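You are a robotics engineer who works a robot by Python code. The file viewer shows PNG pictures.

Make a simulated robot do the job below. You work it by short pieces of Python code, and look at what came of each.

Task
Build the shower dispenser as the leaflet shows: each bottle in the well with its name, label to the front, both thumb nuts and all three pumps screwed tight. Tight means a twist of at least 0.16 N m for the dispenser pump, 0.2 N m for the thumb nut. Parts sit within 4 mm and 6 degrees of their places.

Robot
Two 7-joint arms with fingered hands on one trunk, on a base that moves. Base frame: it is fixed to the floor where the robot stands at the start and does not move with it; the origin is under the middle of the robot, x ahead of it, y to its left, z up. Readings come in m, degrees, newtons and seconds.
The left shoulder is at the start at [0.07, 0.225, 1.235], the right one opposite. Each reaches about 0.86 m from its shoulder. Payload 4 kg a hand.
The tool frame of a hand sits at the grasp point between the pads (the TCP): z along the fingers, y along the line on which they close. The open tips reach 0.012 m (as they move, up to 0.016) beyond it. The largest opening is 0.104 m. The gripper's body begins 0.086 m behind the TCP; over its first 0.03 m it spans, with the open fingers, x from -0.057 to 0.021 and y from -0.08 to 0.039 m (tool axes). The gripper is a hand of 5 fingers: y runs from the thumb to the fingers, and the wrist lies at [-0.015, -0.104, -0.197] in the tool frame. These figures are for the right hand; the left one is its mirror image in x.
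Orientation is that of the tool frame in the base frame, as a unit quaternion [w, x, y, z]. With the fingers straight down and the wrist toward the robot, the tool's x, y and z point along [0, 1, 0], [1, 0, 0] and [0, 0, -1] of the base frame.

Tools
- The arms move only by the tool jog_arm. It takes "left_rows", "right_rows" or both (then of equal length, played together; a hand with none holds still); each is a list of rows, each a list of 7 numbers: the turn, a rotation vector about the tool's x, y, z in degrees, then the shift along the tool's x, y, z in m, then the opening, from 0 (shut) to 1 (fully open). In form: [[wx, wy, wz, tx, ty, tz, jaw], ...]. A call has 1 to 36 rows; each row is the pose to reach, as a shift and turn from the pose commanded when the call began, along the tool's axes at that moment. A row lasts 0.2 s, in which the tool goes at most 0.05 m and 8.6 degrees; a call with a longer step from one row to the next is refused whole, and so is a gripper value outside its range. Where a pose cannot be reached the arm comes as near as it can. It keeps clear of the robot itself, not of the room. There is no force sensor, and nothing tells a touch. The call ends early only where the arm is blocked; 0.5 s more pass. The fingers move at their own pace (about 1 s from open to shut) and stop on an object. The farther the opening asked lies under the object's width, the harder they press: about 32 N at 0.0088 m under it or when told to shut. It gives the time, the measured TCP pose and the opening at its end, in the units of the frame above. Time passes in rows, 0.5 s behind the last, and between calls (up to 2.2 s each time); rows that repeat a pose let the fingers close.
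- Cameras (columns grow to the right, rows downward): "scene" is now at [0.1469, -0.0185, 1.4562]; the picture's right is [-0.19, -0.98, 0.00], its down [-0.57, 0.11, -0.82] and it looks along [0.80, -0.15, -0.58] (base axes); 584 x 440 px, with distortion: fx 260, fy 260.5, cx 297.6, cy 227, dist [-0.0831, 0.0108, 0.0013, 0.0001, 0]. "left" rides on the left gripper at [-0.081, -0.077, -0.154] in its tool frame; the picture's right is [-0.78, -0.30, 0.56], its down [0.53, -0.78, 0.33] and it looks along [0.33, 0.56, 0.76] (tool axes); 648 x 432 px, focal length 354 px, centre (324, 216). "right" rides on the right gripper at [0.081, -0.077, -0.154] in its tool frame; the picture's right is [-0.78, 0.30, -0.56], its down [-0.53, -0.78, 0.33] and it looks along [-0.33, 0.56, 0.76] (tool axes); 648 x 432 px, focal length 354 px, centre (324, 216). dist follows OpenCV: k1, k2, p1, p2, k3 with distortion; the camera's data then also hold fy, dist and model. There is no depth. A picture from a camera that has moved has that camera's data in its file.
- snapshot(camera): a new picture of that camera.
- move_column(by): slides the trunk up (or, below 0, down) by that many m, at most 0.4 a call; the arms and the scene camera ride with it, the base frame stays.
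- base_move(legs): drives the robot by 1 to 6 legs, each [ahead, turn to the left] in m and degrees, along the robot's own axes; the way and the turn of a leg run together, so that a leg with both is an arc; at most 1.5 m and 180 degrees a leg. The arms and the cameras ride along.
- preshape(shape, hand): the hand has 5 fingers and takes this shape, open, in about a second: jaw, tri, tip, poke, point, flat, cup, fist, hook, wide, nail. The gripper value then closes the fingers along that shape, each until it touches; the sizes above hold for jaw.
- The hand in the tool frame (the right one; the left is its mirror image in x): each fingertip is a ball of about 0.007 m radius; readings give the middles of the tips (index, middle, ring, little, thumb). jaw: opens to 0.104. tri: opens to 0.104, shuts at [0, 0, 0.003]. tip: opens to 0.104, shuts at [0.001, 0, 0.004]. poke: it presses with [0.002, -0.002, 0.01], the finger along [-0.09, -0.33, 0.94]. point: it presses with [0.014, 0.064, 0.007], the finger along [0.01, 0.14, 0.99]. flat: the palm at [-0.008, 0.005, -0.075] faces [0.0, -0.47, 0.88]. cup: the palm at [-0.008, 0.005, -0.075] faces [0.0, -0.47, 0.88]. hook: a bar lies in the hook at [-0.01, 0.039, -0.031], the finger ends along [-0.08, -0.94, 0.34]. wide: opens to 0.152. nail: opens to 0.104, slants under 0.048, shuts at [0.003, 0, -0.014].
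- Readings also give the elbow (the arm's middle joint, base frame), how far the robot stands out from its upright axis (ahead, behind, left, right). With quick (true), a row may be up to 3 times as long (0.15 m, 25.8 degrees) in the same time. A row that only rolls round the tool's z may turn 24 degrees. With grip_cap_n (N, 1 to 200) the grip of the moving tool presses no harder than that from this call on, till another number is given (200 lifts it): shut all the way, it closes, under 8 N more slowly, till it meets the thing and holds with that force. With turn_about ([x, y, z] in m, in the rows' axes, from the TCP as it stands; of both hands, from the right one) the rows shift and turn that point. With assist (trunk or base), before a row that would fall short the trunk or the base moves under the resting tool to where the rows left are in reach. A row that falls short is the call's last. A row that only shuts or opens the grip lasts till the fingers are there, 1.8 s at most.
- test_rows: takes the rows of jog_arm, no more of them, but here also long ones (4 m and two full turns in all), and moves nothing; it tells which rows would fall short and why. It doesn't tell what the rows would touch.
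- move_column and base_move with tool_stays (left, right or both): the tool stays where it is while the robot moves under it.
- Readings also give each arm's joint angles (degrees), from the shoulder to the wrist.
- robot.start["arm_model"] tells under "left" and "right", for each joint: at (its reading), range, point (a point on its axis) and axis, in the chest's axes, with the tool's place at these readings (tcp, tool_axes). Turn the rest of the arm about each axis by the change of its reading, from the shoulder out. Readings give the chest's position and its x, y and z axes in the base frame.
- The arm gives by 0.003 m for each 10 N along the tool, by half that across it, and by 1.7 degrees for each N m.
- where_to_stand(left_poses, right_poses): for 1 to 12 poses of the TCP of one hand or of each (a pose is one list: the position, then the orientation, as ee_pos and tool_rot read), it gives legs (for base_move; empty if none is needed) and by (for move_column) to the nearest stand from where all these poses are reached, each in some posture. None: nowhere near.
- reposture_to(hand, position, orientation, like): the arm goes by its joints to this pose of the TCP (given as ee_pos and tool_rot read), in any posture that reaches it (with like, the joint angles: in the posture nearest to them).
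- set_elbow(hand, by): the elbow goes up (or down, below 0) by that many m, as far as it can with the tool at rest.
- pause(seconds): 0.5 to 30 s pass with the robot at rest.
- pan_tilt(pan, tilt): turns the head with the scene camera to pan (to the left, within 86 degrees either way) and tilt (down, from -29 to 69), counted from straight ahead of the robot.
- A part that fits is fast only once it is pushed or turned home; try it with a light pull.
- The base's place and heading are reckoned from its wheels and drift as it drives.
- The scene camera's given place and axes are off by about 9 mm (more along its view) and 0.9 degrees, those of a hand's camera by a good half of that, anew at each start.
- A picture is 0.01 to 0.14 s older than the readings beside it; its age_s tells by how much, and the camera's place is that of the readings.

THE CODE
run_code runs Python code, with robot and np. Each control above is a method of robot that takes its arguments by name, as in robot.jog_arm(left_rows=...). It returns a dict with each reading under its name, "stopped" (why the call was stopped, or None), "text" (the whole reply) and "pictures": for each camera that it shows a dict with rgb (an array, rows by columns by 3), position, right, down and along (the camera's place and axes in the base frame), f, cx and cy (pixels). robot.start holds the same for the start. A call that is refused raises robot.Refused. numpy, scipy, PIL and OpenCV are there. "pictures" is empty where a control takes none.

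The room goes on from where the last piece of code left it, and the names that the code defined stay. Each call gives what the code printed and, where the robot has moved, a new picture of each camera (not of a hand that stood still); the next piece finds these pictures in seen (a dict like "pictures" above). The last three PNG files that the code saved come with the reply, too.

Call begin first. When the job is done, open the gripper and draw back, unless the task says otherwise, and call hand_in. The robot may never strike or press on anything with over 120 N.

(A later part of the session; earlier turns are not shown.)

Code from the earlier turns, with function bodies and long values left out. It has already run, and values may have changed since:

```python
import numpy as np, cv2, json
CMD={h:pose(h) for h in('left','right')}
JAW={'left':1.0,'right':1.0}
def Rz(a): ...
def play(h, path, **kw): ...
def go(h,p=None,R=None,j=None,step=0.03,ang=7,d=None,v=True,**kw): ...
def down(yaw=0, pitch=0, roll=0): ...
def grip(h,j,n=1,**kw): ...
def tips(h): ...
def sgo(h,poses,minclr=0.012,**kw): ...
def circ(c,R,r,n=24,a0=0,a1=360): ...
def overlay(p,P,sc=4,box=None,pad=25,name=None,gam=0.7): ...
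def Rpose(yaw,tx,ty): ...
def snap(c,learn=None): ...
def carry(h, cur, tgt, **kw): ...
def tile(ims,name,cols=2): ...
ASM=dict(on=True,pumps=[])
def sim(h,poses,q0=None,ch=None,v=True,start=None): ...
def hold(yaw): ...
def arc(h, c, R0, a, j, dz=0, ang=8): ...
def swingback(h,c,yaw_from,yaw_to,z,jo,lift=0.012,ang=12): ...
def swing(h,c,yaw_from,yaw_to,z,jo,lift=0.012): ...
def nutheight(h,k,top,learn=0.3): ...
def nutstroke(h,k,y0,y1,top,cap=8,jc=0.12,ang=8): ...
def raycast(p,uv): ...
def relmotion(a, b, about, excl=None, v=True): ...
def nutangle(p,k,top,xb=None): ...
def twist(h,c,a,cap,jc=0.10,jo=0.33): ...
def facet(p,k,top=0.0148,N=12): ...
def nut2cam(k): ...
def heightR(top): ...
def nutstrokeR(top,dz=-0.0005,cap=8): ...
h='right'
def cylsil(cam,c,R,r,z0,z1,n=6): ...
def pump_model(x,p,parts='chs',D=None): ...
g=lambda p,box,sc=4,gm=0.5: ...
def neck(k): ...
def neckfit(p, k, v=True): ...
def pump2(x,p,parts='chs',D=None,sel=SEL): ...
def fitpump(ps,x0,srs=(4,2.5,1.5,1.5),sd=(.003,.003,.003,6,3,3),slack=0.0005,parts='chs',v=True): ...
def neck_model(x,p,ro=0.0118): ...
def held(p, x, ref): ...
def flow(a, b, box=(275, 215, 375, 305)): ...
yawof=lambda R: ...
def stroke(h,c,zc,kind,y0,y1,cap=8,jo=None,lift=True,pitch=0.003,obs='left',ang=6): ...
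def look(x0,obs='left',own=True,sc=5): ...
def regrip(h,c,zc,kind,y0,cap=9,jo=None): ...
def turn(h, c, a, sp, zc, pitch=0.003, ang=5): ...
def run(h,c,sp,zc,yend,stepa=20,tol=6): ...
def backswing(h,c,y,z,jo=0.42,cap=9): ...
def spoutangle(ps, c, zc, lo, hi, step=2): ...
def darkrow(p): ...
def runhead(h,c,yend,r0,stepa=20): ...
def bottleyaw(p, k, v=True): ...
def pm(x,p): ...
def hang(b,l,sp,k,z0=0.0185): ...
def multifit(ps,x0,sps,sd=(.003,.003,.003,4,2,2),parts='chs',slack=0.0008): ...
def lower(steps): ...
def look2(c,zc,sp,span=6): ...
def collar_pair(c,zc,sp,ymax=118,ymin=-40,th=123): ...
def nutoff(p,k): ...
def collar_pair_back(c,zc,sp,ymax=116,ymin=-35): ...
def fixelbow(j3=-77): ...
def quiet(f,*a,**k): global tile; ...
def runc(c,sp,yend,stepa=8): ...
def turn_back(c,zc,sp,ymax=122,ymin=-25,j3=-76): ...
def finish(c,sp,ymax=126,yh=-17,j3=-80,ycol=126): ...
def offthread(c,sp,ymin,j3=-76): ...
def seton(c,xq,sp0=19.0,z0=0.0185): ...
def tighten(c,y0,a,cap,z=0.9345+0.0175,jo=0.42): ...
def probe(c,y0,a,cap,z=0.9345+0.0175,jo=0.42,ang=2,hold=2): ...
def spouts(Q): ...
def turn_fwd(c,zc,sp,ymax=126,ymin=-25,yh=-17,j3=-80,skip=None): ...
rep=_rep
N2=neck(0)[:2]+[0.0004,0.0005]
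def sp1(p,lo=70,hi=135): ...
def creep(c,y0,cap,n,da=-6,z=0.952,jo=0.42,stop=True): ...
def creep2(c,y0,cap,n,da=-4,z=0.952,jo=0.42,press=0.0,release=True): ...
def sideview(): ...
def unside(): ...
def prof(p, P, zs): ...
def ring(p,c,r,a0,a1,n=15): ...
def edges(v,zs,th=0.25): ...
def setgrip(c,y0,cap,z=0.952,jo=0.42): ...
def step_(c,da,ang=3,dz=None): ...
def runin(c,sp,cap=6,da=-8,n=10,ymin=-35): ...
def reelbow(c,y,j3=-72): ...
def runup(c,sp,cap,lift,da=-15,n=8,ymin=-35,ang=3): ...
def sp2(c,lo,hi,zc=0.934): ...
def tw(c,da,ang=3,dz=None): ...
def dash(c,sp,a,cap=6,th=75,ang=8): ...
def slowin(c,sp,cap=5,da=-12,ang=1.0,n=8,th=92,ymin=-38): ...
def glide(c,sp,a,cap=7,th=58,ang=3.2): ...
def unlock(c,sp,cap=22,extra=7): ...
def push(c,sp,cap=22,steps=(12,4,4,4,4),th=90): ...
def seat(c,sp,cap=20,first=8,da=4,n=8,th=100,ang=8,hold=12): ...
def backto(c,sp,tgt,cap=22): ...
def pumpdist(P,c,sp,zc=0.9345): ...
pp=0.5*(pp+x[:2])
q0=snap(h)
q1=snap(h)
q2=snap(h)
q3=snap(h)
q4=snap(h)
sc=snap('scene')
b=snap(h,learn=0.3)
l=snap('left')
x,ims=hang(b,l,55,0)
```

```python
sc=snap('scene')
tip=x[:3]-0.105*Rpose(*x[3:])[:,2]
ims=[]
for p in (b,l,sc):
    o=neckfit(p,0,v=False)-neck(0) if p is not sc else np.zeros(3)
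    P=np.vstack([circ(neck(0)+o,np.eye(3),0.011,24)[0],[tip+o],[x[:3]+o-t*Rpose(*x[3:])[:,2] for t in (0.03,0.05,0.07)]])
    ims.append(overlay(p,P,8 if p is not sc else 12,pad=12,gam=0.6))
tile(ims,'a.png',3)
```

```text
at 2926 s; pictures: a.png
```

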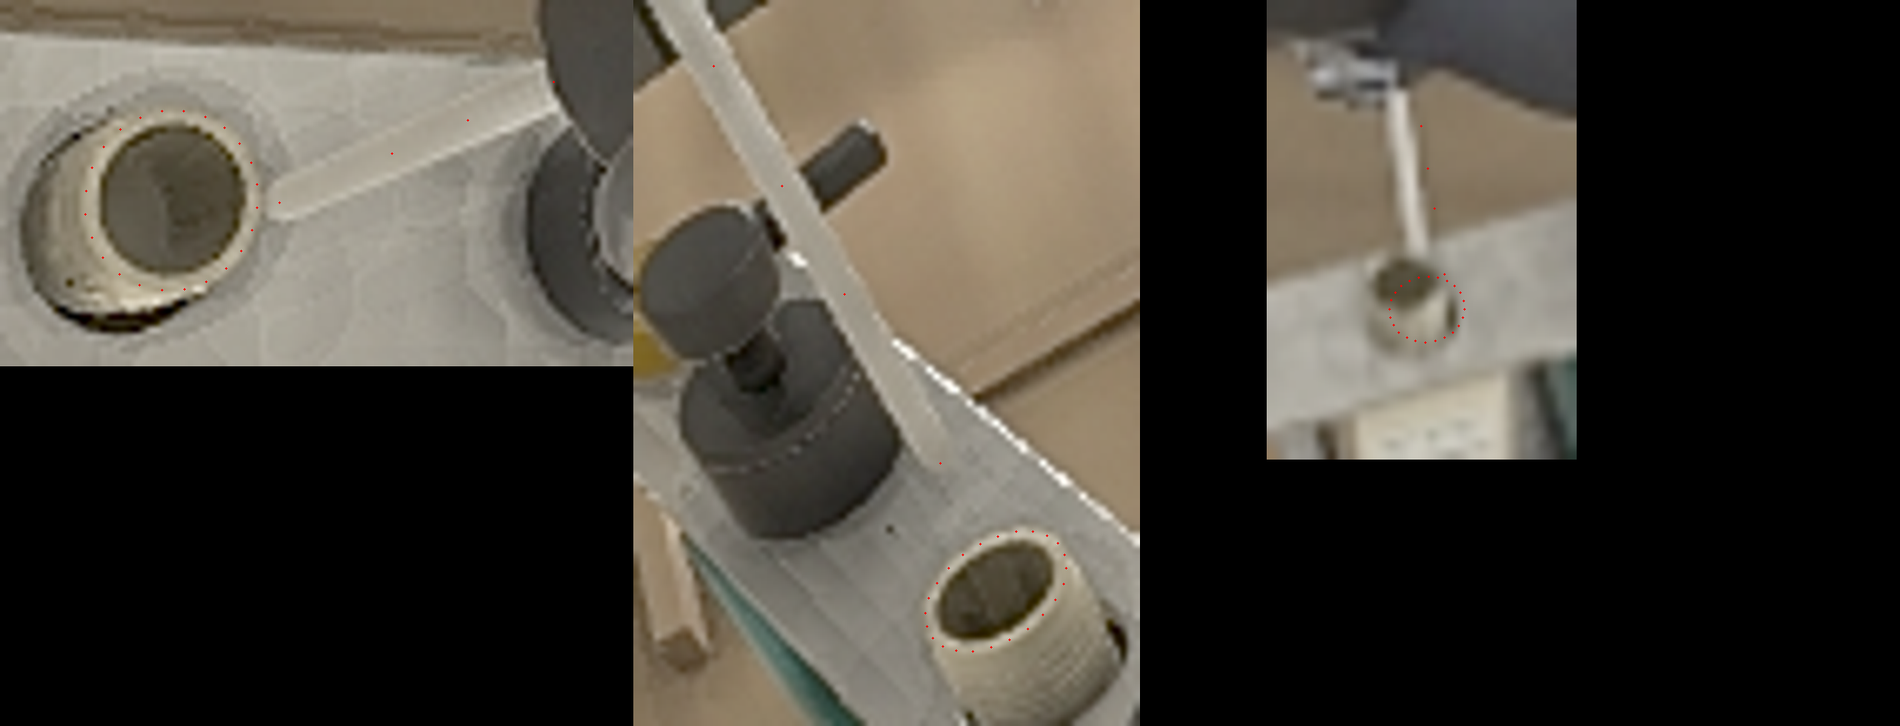

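```python
carry(h,(x[:3],Rpose(*x[3:])),(np.r_[neck(0)[:2],1.066],Rz(54.3)),step=0.006)
b=snap(h); l=snap('left')
x,ims=hang(b,l,54.3,0); print(x.round(4)); tile(ims,'a.png',2)
```

```text
right p [0.3213 0.4339 1.0855] err mm [1.2 0.2 0.6] deg [ 0.1  0.2 -0.2] w 0.0274 J [ 53.  10. -76.  99.  17. -95.  82.] elb [0.15 0.12 1.23] clr [124. 141. 214. 117.]
right 0 neck off mm [0.8 0.8]
left 0 neck off mm [-0.3 -0.6]
fit [ 0.32    0.4337  1.0668 53.1244  0.0767  0.1585] inl 112/152 
collar-neck mm [0.1 1.8] tip-neck [-0.2  1.9  7.8]
[ 0.32    0.4337  1.0668 53.1244  0.0767  0.1585]
at 2927 s; pictures: scene, right, a.png
```

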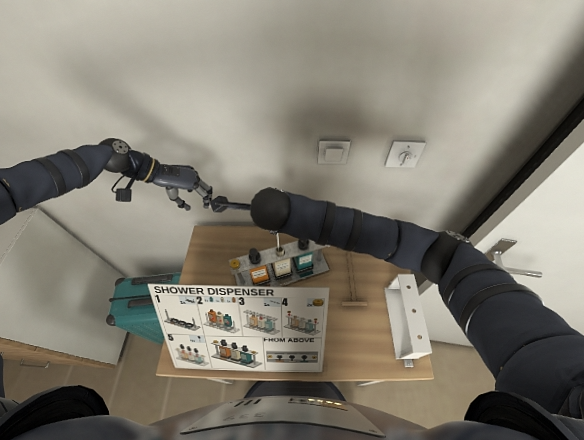

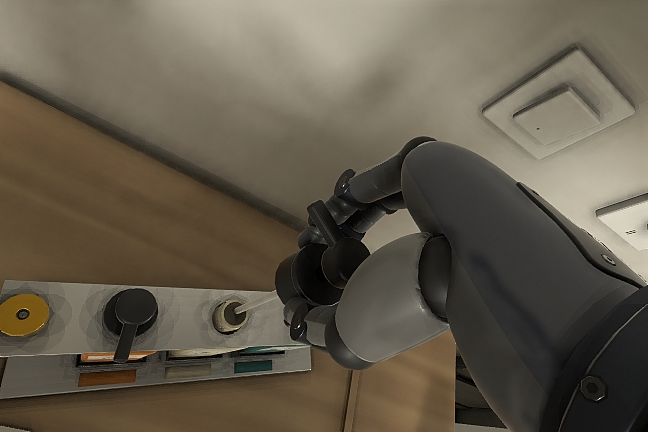

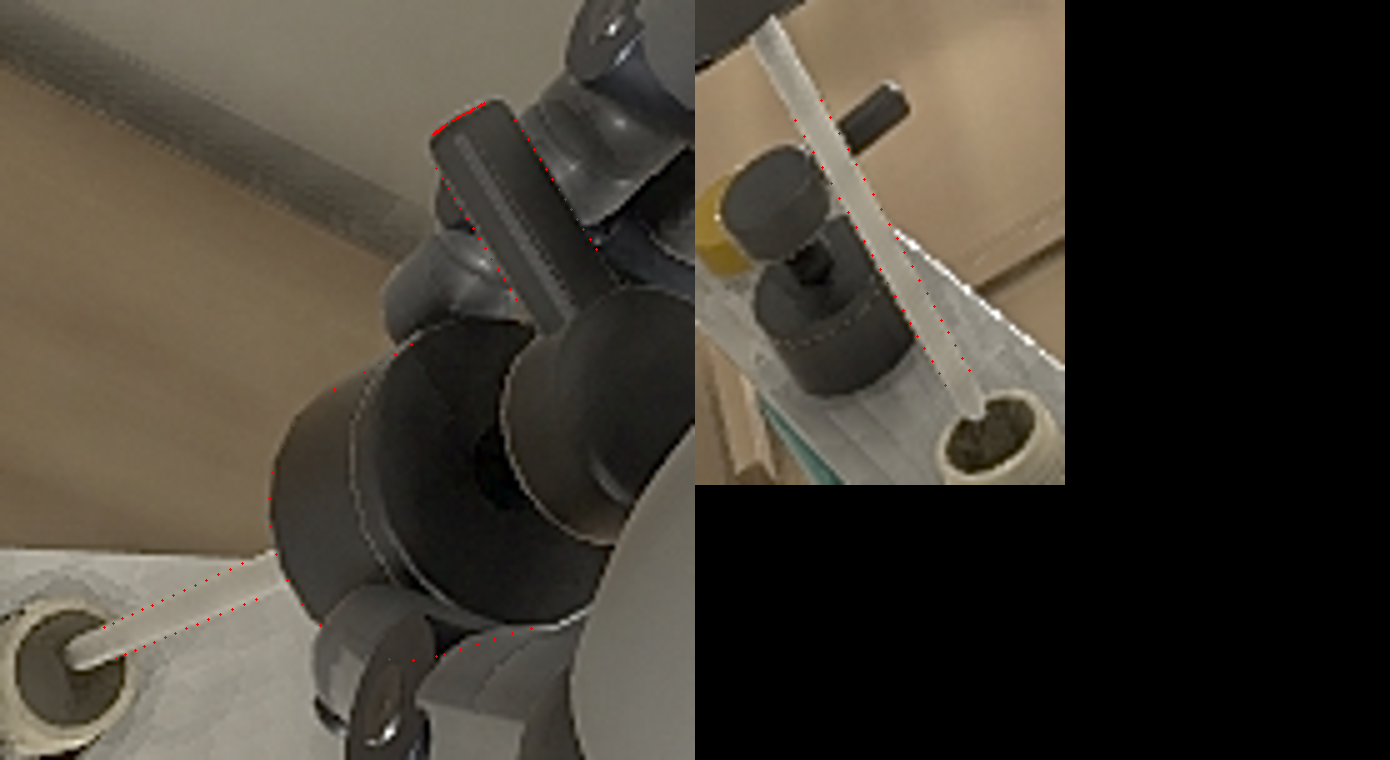

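```python
go(h,d=[0,-0.001,-0.02],step=0.004,v=False); q0=snap(h)
go(h,d=[0,0,-0.04],step=0.01,v=False); q1=snap(h)
xc=np.r_[x[:2]+[0,-0.001],x[2]-0.06]
D=Rz(24-53.5); p,R=CMD[h]; tg=np.r_[xc[:2],0.975]+D@(p-xc)
sim(h,[(tg,D@R)])
sgo(h,[(tg,D@R)],step=0.005,ang=4,minclr=0.008)
go(h,d=[0,0,-0.010],step=0.003)
b=snap(h,learn=0.3); l=snap('left')
xq,ims,off=multifit([b,l],b['T'][0]+[0,0,-0.0185],[20,24,28]); nl=neckfit(l,0)
tile([g(q0,(150,170,410,400),1.8),g(q1,(150,170,410,400),1.8)]+ims,'a.png',2)
```

```text
[0.32  0.433 0.993] q [  44.   -0.  -76.   79.    6. -100.  104.] e 0.0000 elb [0.12 0.18 1.19] leaf/wall/door/asm [ 80. 143. 238.  25.]
right p [0.32   0.4305 0.9939] err mm [-0.1 -2.1  0.8] deg [ 0.   0.4 -0.4] w 0.0274 J [  44.   -0.  -76.   79.    6. -101.  104.] elb [0.12 0.18 1.19] clr [ 80. 148. 284.  23.]
right p [0.3205 0.4309 0.9833] err mm [ 0.4 -1.7  0.2] deg [-0.   0.3 -0.3] w 0.0265 J [ 43.  -0. -76.  78.   5. -99. 104.] elb [0.11 0.18 1.19] clr [ 74. 147. 287.  17.]
fit [ 0.3195  0.4324  0.965  24.0978  0.0966 -0.1932] score 118 offs [ 0.6  0.2 -0.1 -0.7 -0.2  0.1]
left 0 neck off mm [0.  1.2]
at 2933 s; pictures: scene, right, a.png
```

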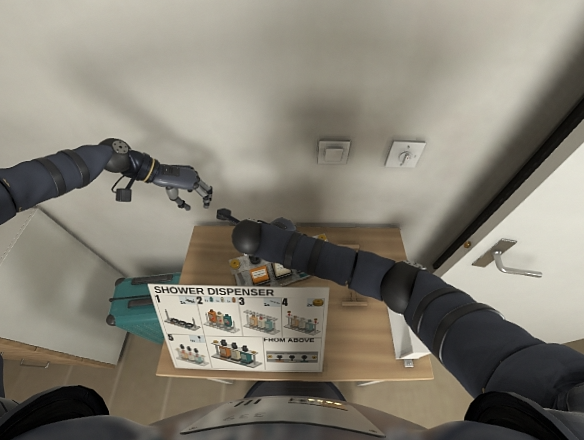

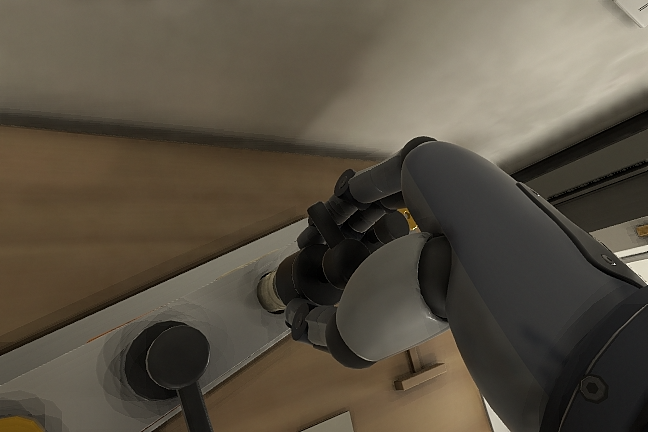

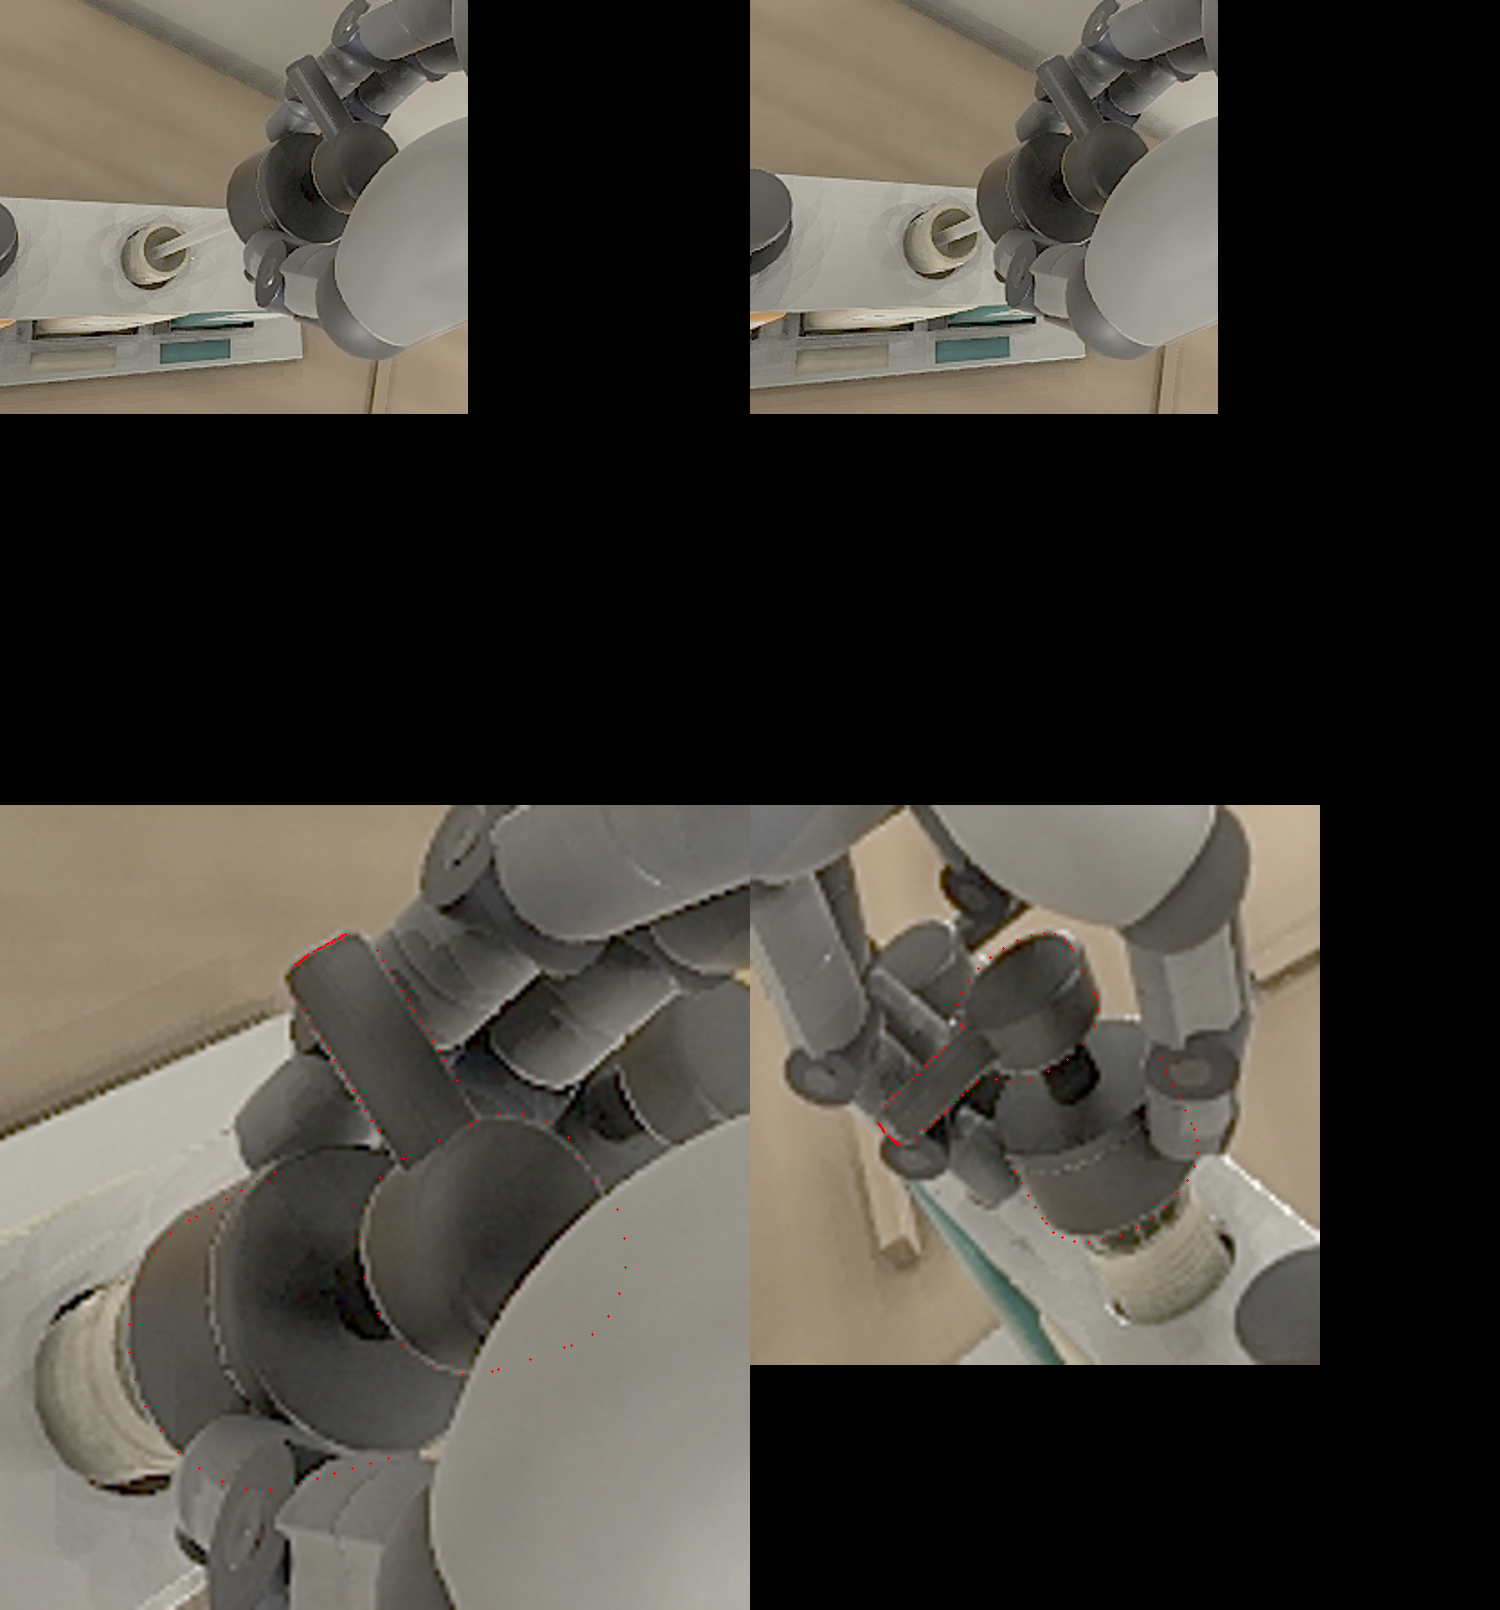

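```python
go(h,d=[0.0005,0,0],v=False)
seq=lower([0.008,0.005,0.004,0.003])
b=snap(h); l=snap('left')
xq,ims,off=multifit([b,l],b['T'][0]+[0,0,-0.0185],[20,24,28]); rep(h)
tile([g(seq[-1],(170,130,450,400),2.4)]+ims[1:],'a.png',2)
```

```text
collar z cmd 0.9569 w 0.0266 moved mm [ 0.37  0.38 -6.93] deg [0.116 0.163 0.114] n 153 med 0.63
collar z cmd 0.9519 w 0.0266 moved mm [ 0.05 -0.04 -7.35] deg [-0.318  0.039 -0.011] n 144 med 0.61
collar z cmd 0.9479 w 0.0266 moved mm [-0.86  0.61 -3.6 ] deg [-0.095 -0.118 -0.108] n 137 med 0.45
collar z cmd 0.9449 w 0.0266 moved mm [ 0.5  -0.76 -3.97] deg [-0.224  0.171  0.039] n 147 med 0.53
fit [ 0.3212  0.4326  0.9433 24.0627  1.3982  1.2456] score 110 offs [-0.9 -0.1 -0.3  0.9  0.1  0.3]
right p [0.3218 0.4315 0.9627] err mm [ 1.  -0.7 -0.4] deg [-0.   0.2 -0.2] w 0.0266 J [ 42.  -1. -77.  74.   4. -96. 105.] elb [0.11 0.19 1.18] clr [ 62. 147. 293.   8.]
at 2937 s; pictures: scene, right, a.png
```

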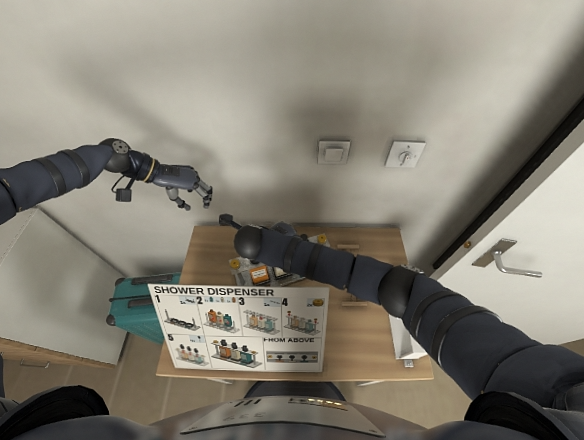

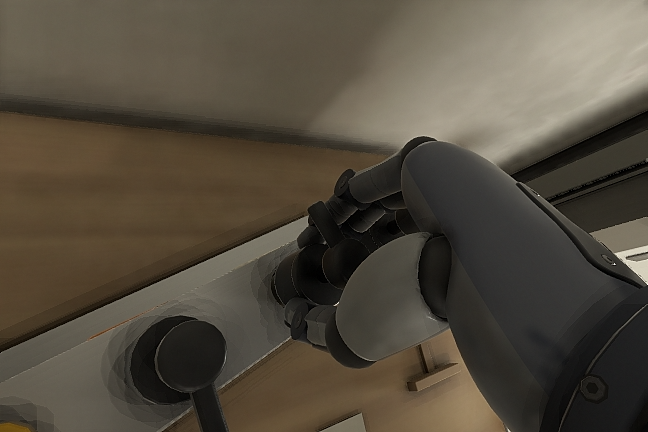

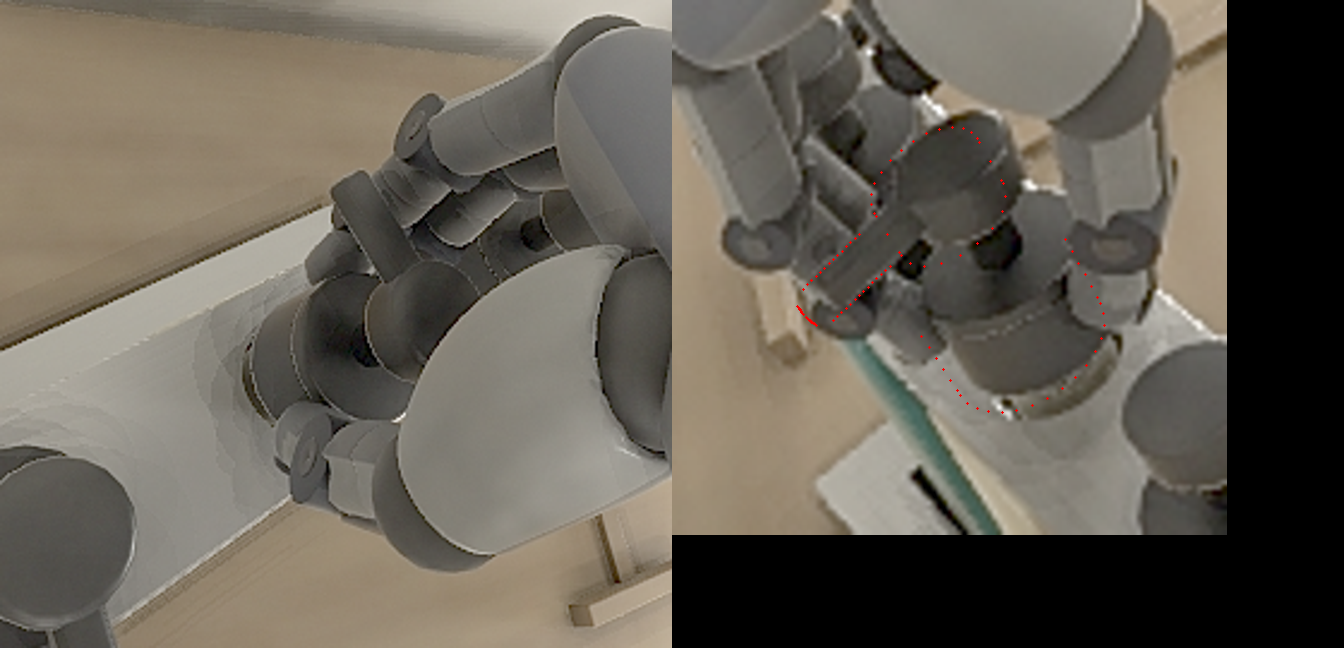

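```python
b=snap(h)
go(h,d=[-0.0003,0,-0.0041],step=0.00012,v=False)
b2=snap(h); l2=snap('left'); relmotion(b,b2,CMD[h][0]); rep(h)
x,ims,off=multifit([b2,l2],np.r_[N2,0.9425],[21,24,27],sd=(.0015,.0015,.0015,3,1,1))
play(h,arc(h,N2,CMD[h][1],-6,JAW[h],dz=0,ang=2))
grip(h,0.44,n=3); b3=snap(h); l3=snap('left')
y,ims2,off=multifit([b3,l3],np.r_[N2,0.942],[15,18,21],sd=(.0015,.0015,.0015,3,1,1))
tile(ims+ims2,'a.png',2)
```

```text
moved mm [-0.56  0.55 -2.61] deg [-0.093 -0.155  0.044] n 161 med 0.41
right p [0.3201 0.432  0.9602] err mm [-0.3 -0.3  1.2] deg [-0.2  0.  -0.2] w 0.0262 J [ 42.  -1. -77.  74.   4. -96. 105.] elb [0.11 0.18 1.18] clr [ 61. 147. 294.   8.]
fit [ 0.3196  0.4323  0.9424 23.832   0.1253  0.1006] score 117 offs [ 0.9  0.3  0.  -1.1 -0.3 -0.1]
fit [ 0.3201  0.4328  0.9428 18.5431 -0.4306  0.5886] score 123 offs [ 1.2  0.7 -0.  -1.2 -0.6  0.3]
at 2947 s; pictures: scene, right, a.png
```

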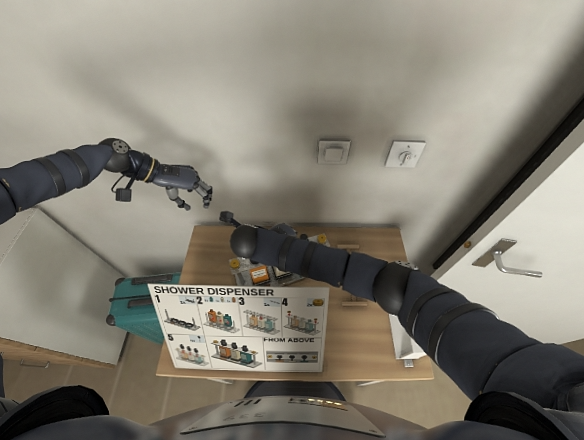

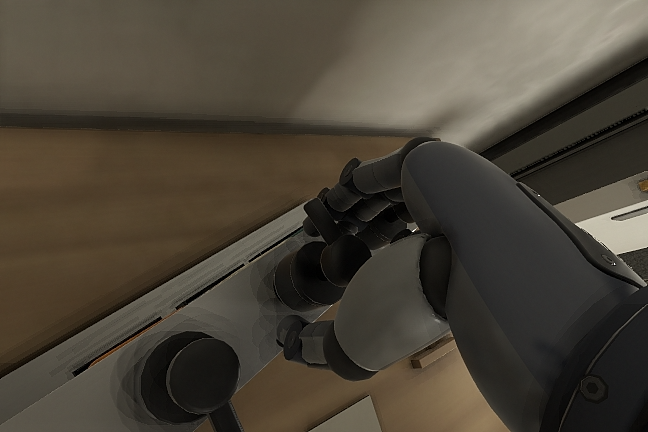

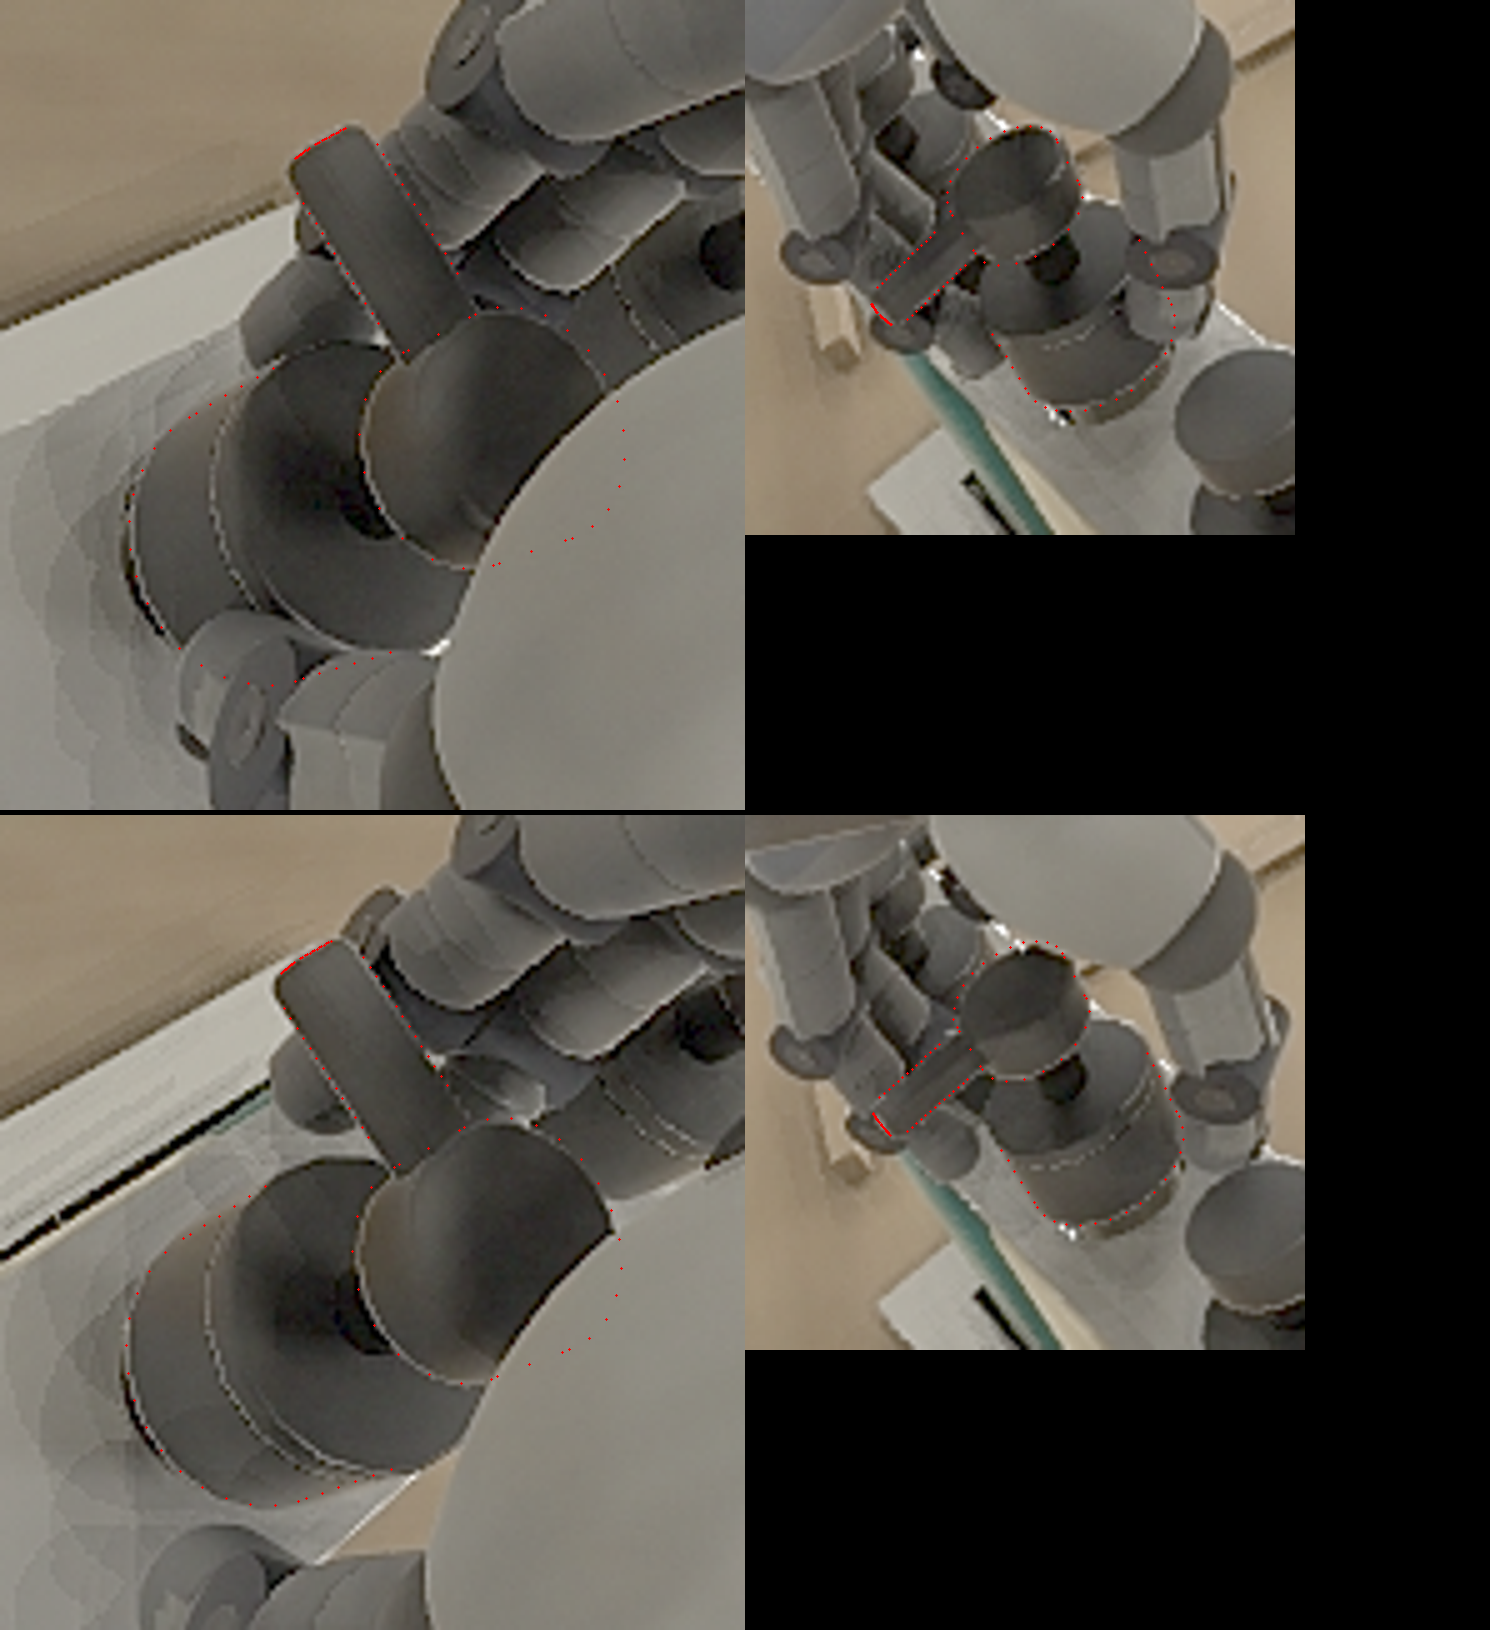

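```python
go(h,d=[0,0,0.06],step=0.012,v=False)
ASM['pumps']=[]
N2=np.array([0.3200,0.4324])
sgo(h,[(np.r_[N2,1.028],down(10))],v=False,ang=8); fixelbow(-77)
x,ims=look2(N2,0.9422,18.5)
zc=0.9421; sp=x[3]
S=stroke(h,N2,zc,'head',122,-22,cap=8); zc-=0.0012
sgo(h,[(np.r_[N2,zc+0.078],down(30)),(np.r_[N2,zc+0.078],down(116))],v=False,ang=8)
x,ims=look2(N2,zc,sp+360-141); rep(h)
tile([g(p,(220,170,410,360),3) for p in S[1:4]]+ims,'a.png',3)
```

```text
right p [0.3201 0.4316 1.0286] err mm [0. 0. 0.] deg [0. 0. 0.] w 0.046 J [ 50.  14. -79.  96.  17. -80.  70.] elb [0.14 0.1  1.22] clr [108. 141. 205.  95.]
fit [ 0.3195  0.4321  0.9428 18.8312 -0.6765  0.3328] score 175 offs [ 0.5  0.2  0.2 -0.5 -0.2 -0.1]
head w 0.0176 0.017 moved mm [ 0.27  0.11 -0.5 ] deg [-0.212  0.062 -0.225] n 137 med 0.25
right p [0.3217 0.4304 1.0167] err mm [ 2.4 -2.3 -0.4] deg [-0.1 -0.1  0.1] w 0.038 J [ 44.   3. -73.  86.   5. -99.  90.] elb [0.12 0.17 1.19] clr [ 91. 143. 268.  83.]
fit [  0.3189   0.4301   0.9409 241.1301  -2.5496   0.3489] score 131 offs [-0.  -0.3 -0.2 -0.2 -0.1  0.2]
right p [0.3194 0.4329 1.0204] err mm [-0.6  0.5  1.5] deg [ 0.3  0.2 -0.1] w 0.038 J [ 63.  11. -82.  62. 102. -66. -75.] elb [0.18 0.11 1.28] clr [117.  90. 197.  79.]
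at 2972 s; pictures: scene, right, a.png
```

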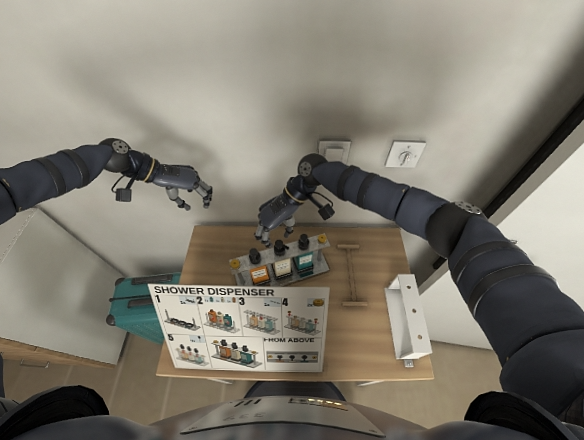

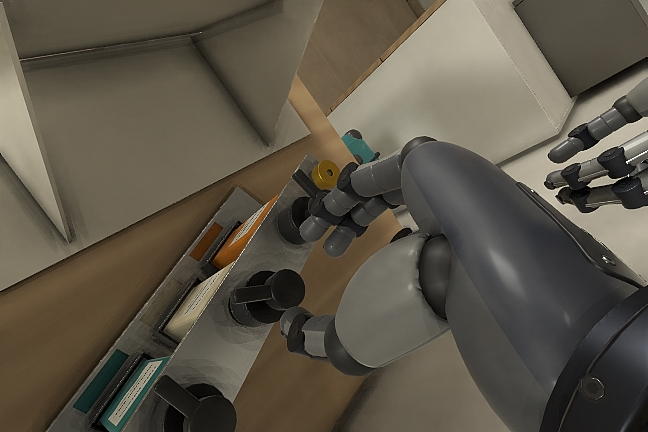

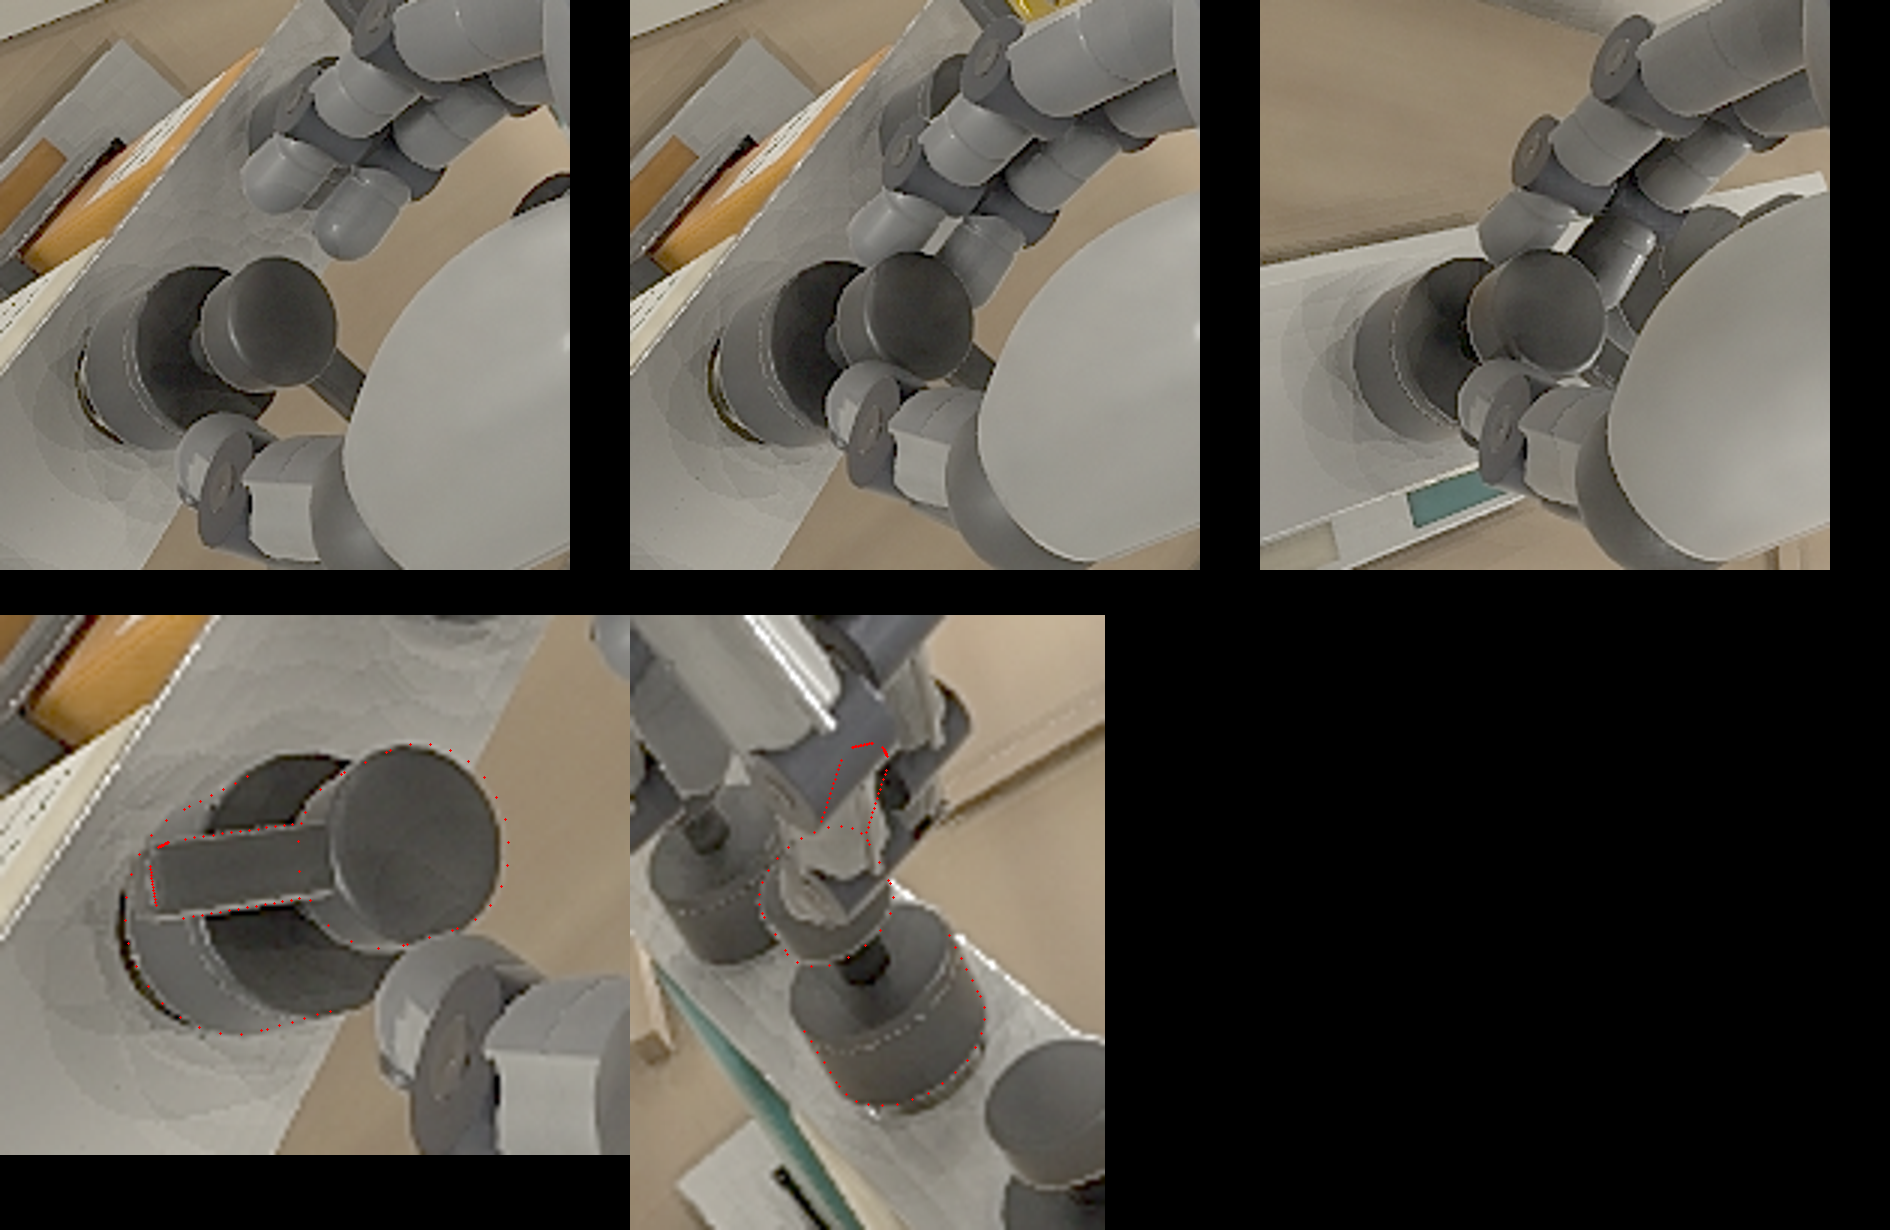

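```python
sp=x[3]
S=stroke(h,N2,zc,'head',122,-22,cap=8); zc-=0.0012; sp=sp-141
sgo(h,[(np.r_[N2,zc+0.078],down(5))],v=False,ang=8)
x,ims=look2(N2,zc,sp); rep(h)
tile([g(p,(220,170,410,360),3) for p in S[1:4]]+ims,'a.png',3)
```

```text
head w 0.0163 0.0163 moved mm [-0.82 -0.41 -1.16] deg [-0.469  0.047 -0.193] n 112 med 0.39
right p [0.3194 0.4326 1.0136] err mm [ 0.  -0.  -2.3] deg [-0.2 -0.1  0.1] w 0.0385 J [ 44.   2. -73.  86.   5. -99.  90.] elb [0.12 0.17 1.19] clr [ 89. 144. 271.  81.]
fit [  0.3198   0.4328   0.94   100.1524  -0.66     0.5315] score 166 offs [ 0.6  0.1  0.1 -0.6 -0.  -0. ]
right p [0.3204 0.4328 1.0175] err mm [ 0.4  0.4 -0.2] deg [ 0.2 -0.2  0.2] w 0.0385 J [ 46.  12. -77.  94.  13. -82.  72.] elb [0.12 0.11 1.21] clr [100. 141. 222.  84.]
at 2985 s; pictures: scene, right, a.png
```

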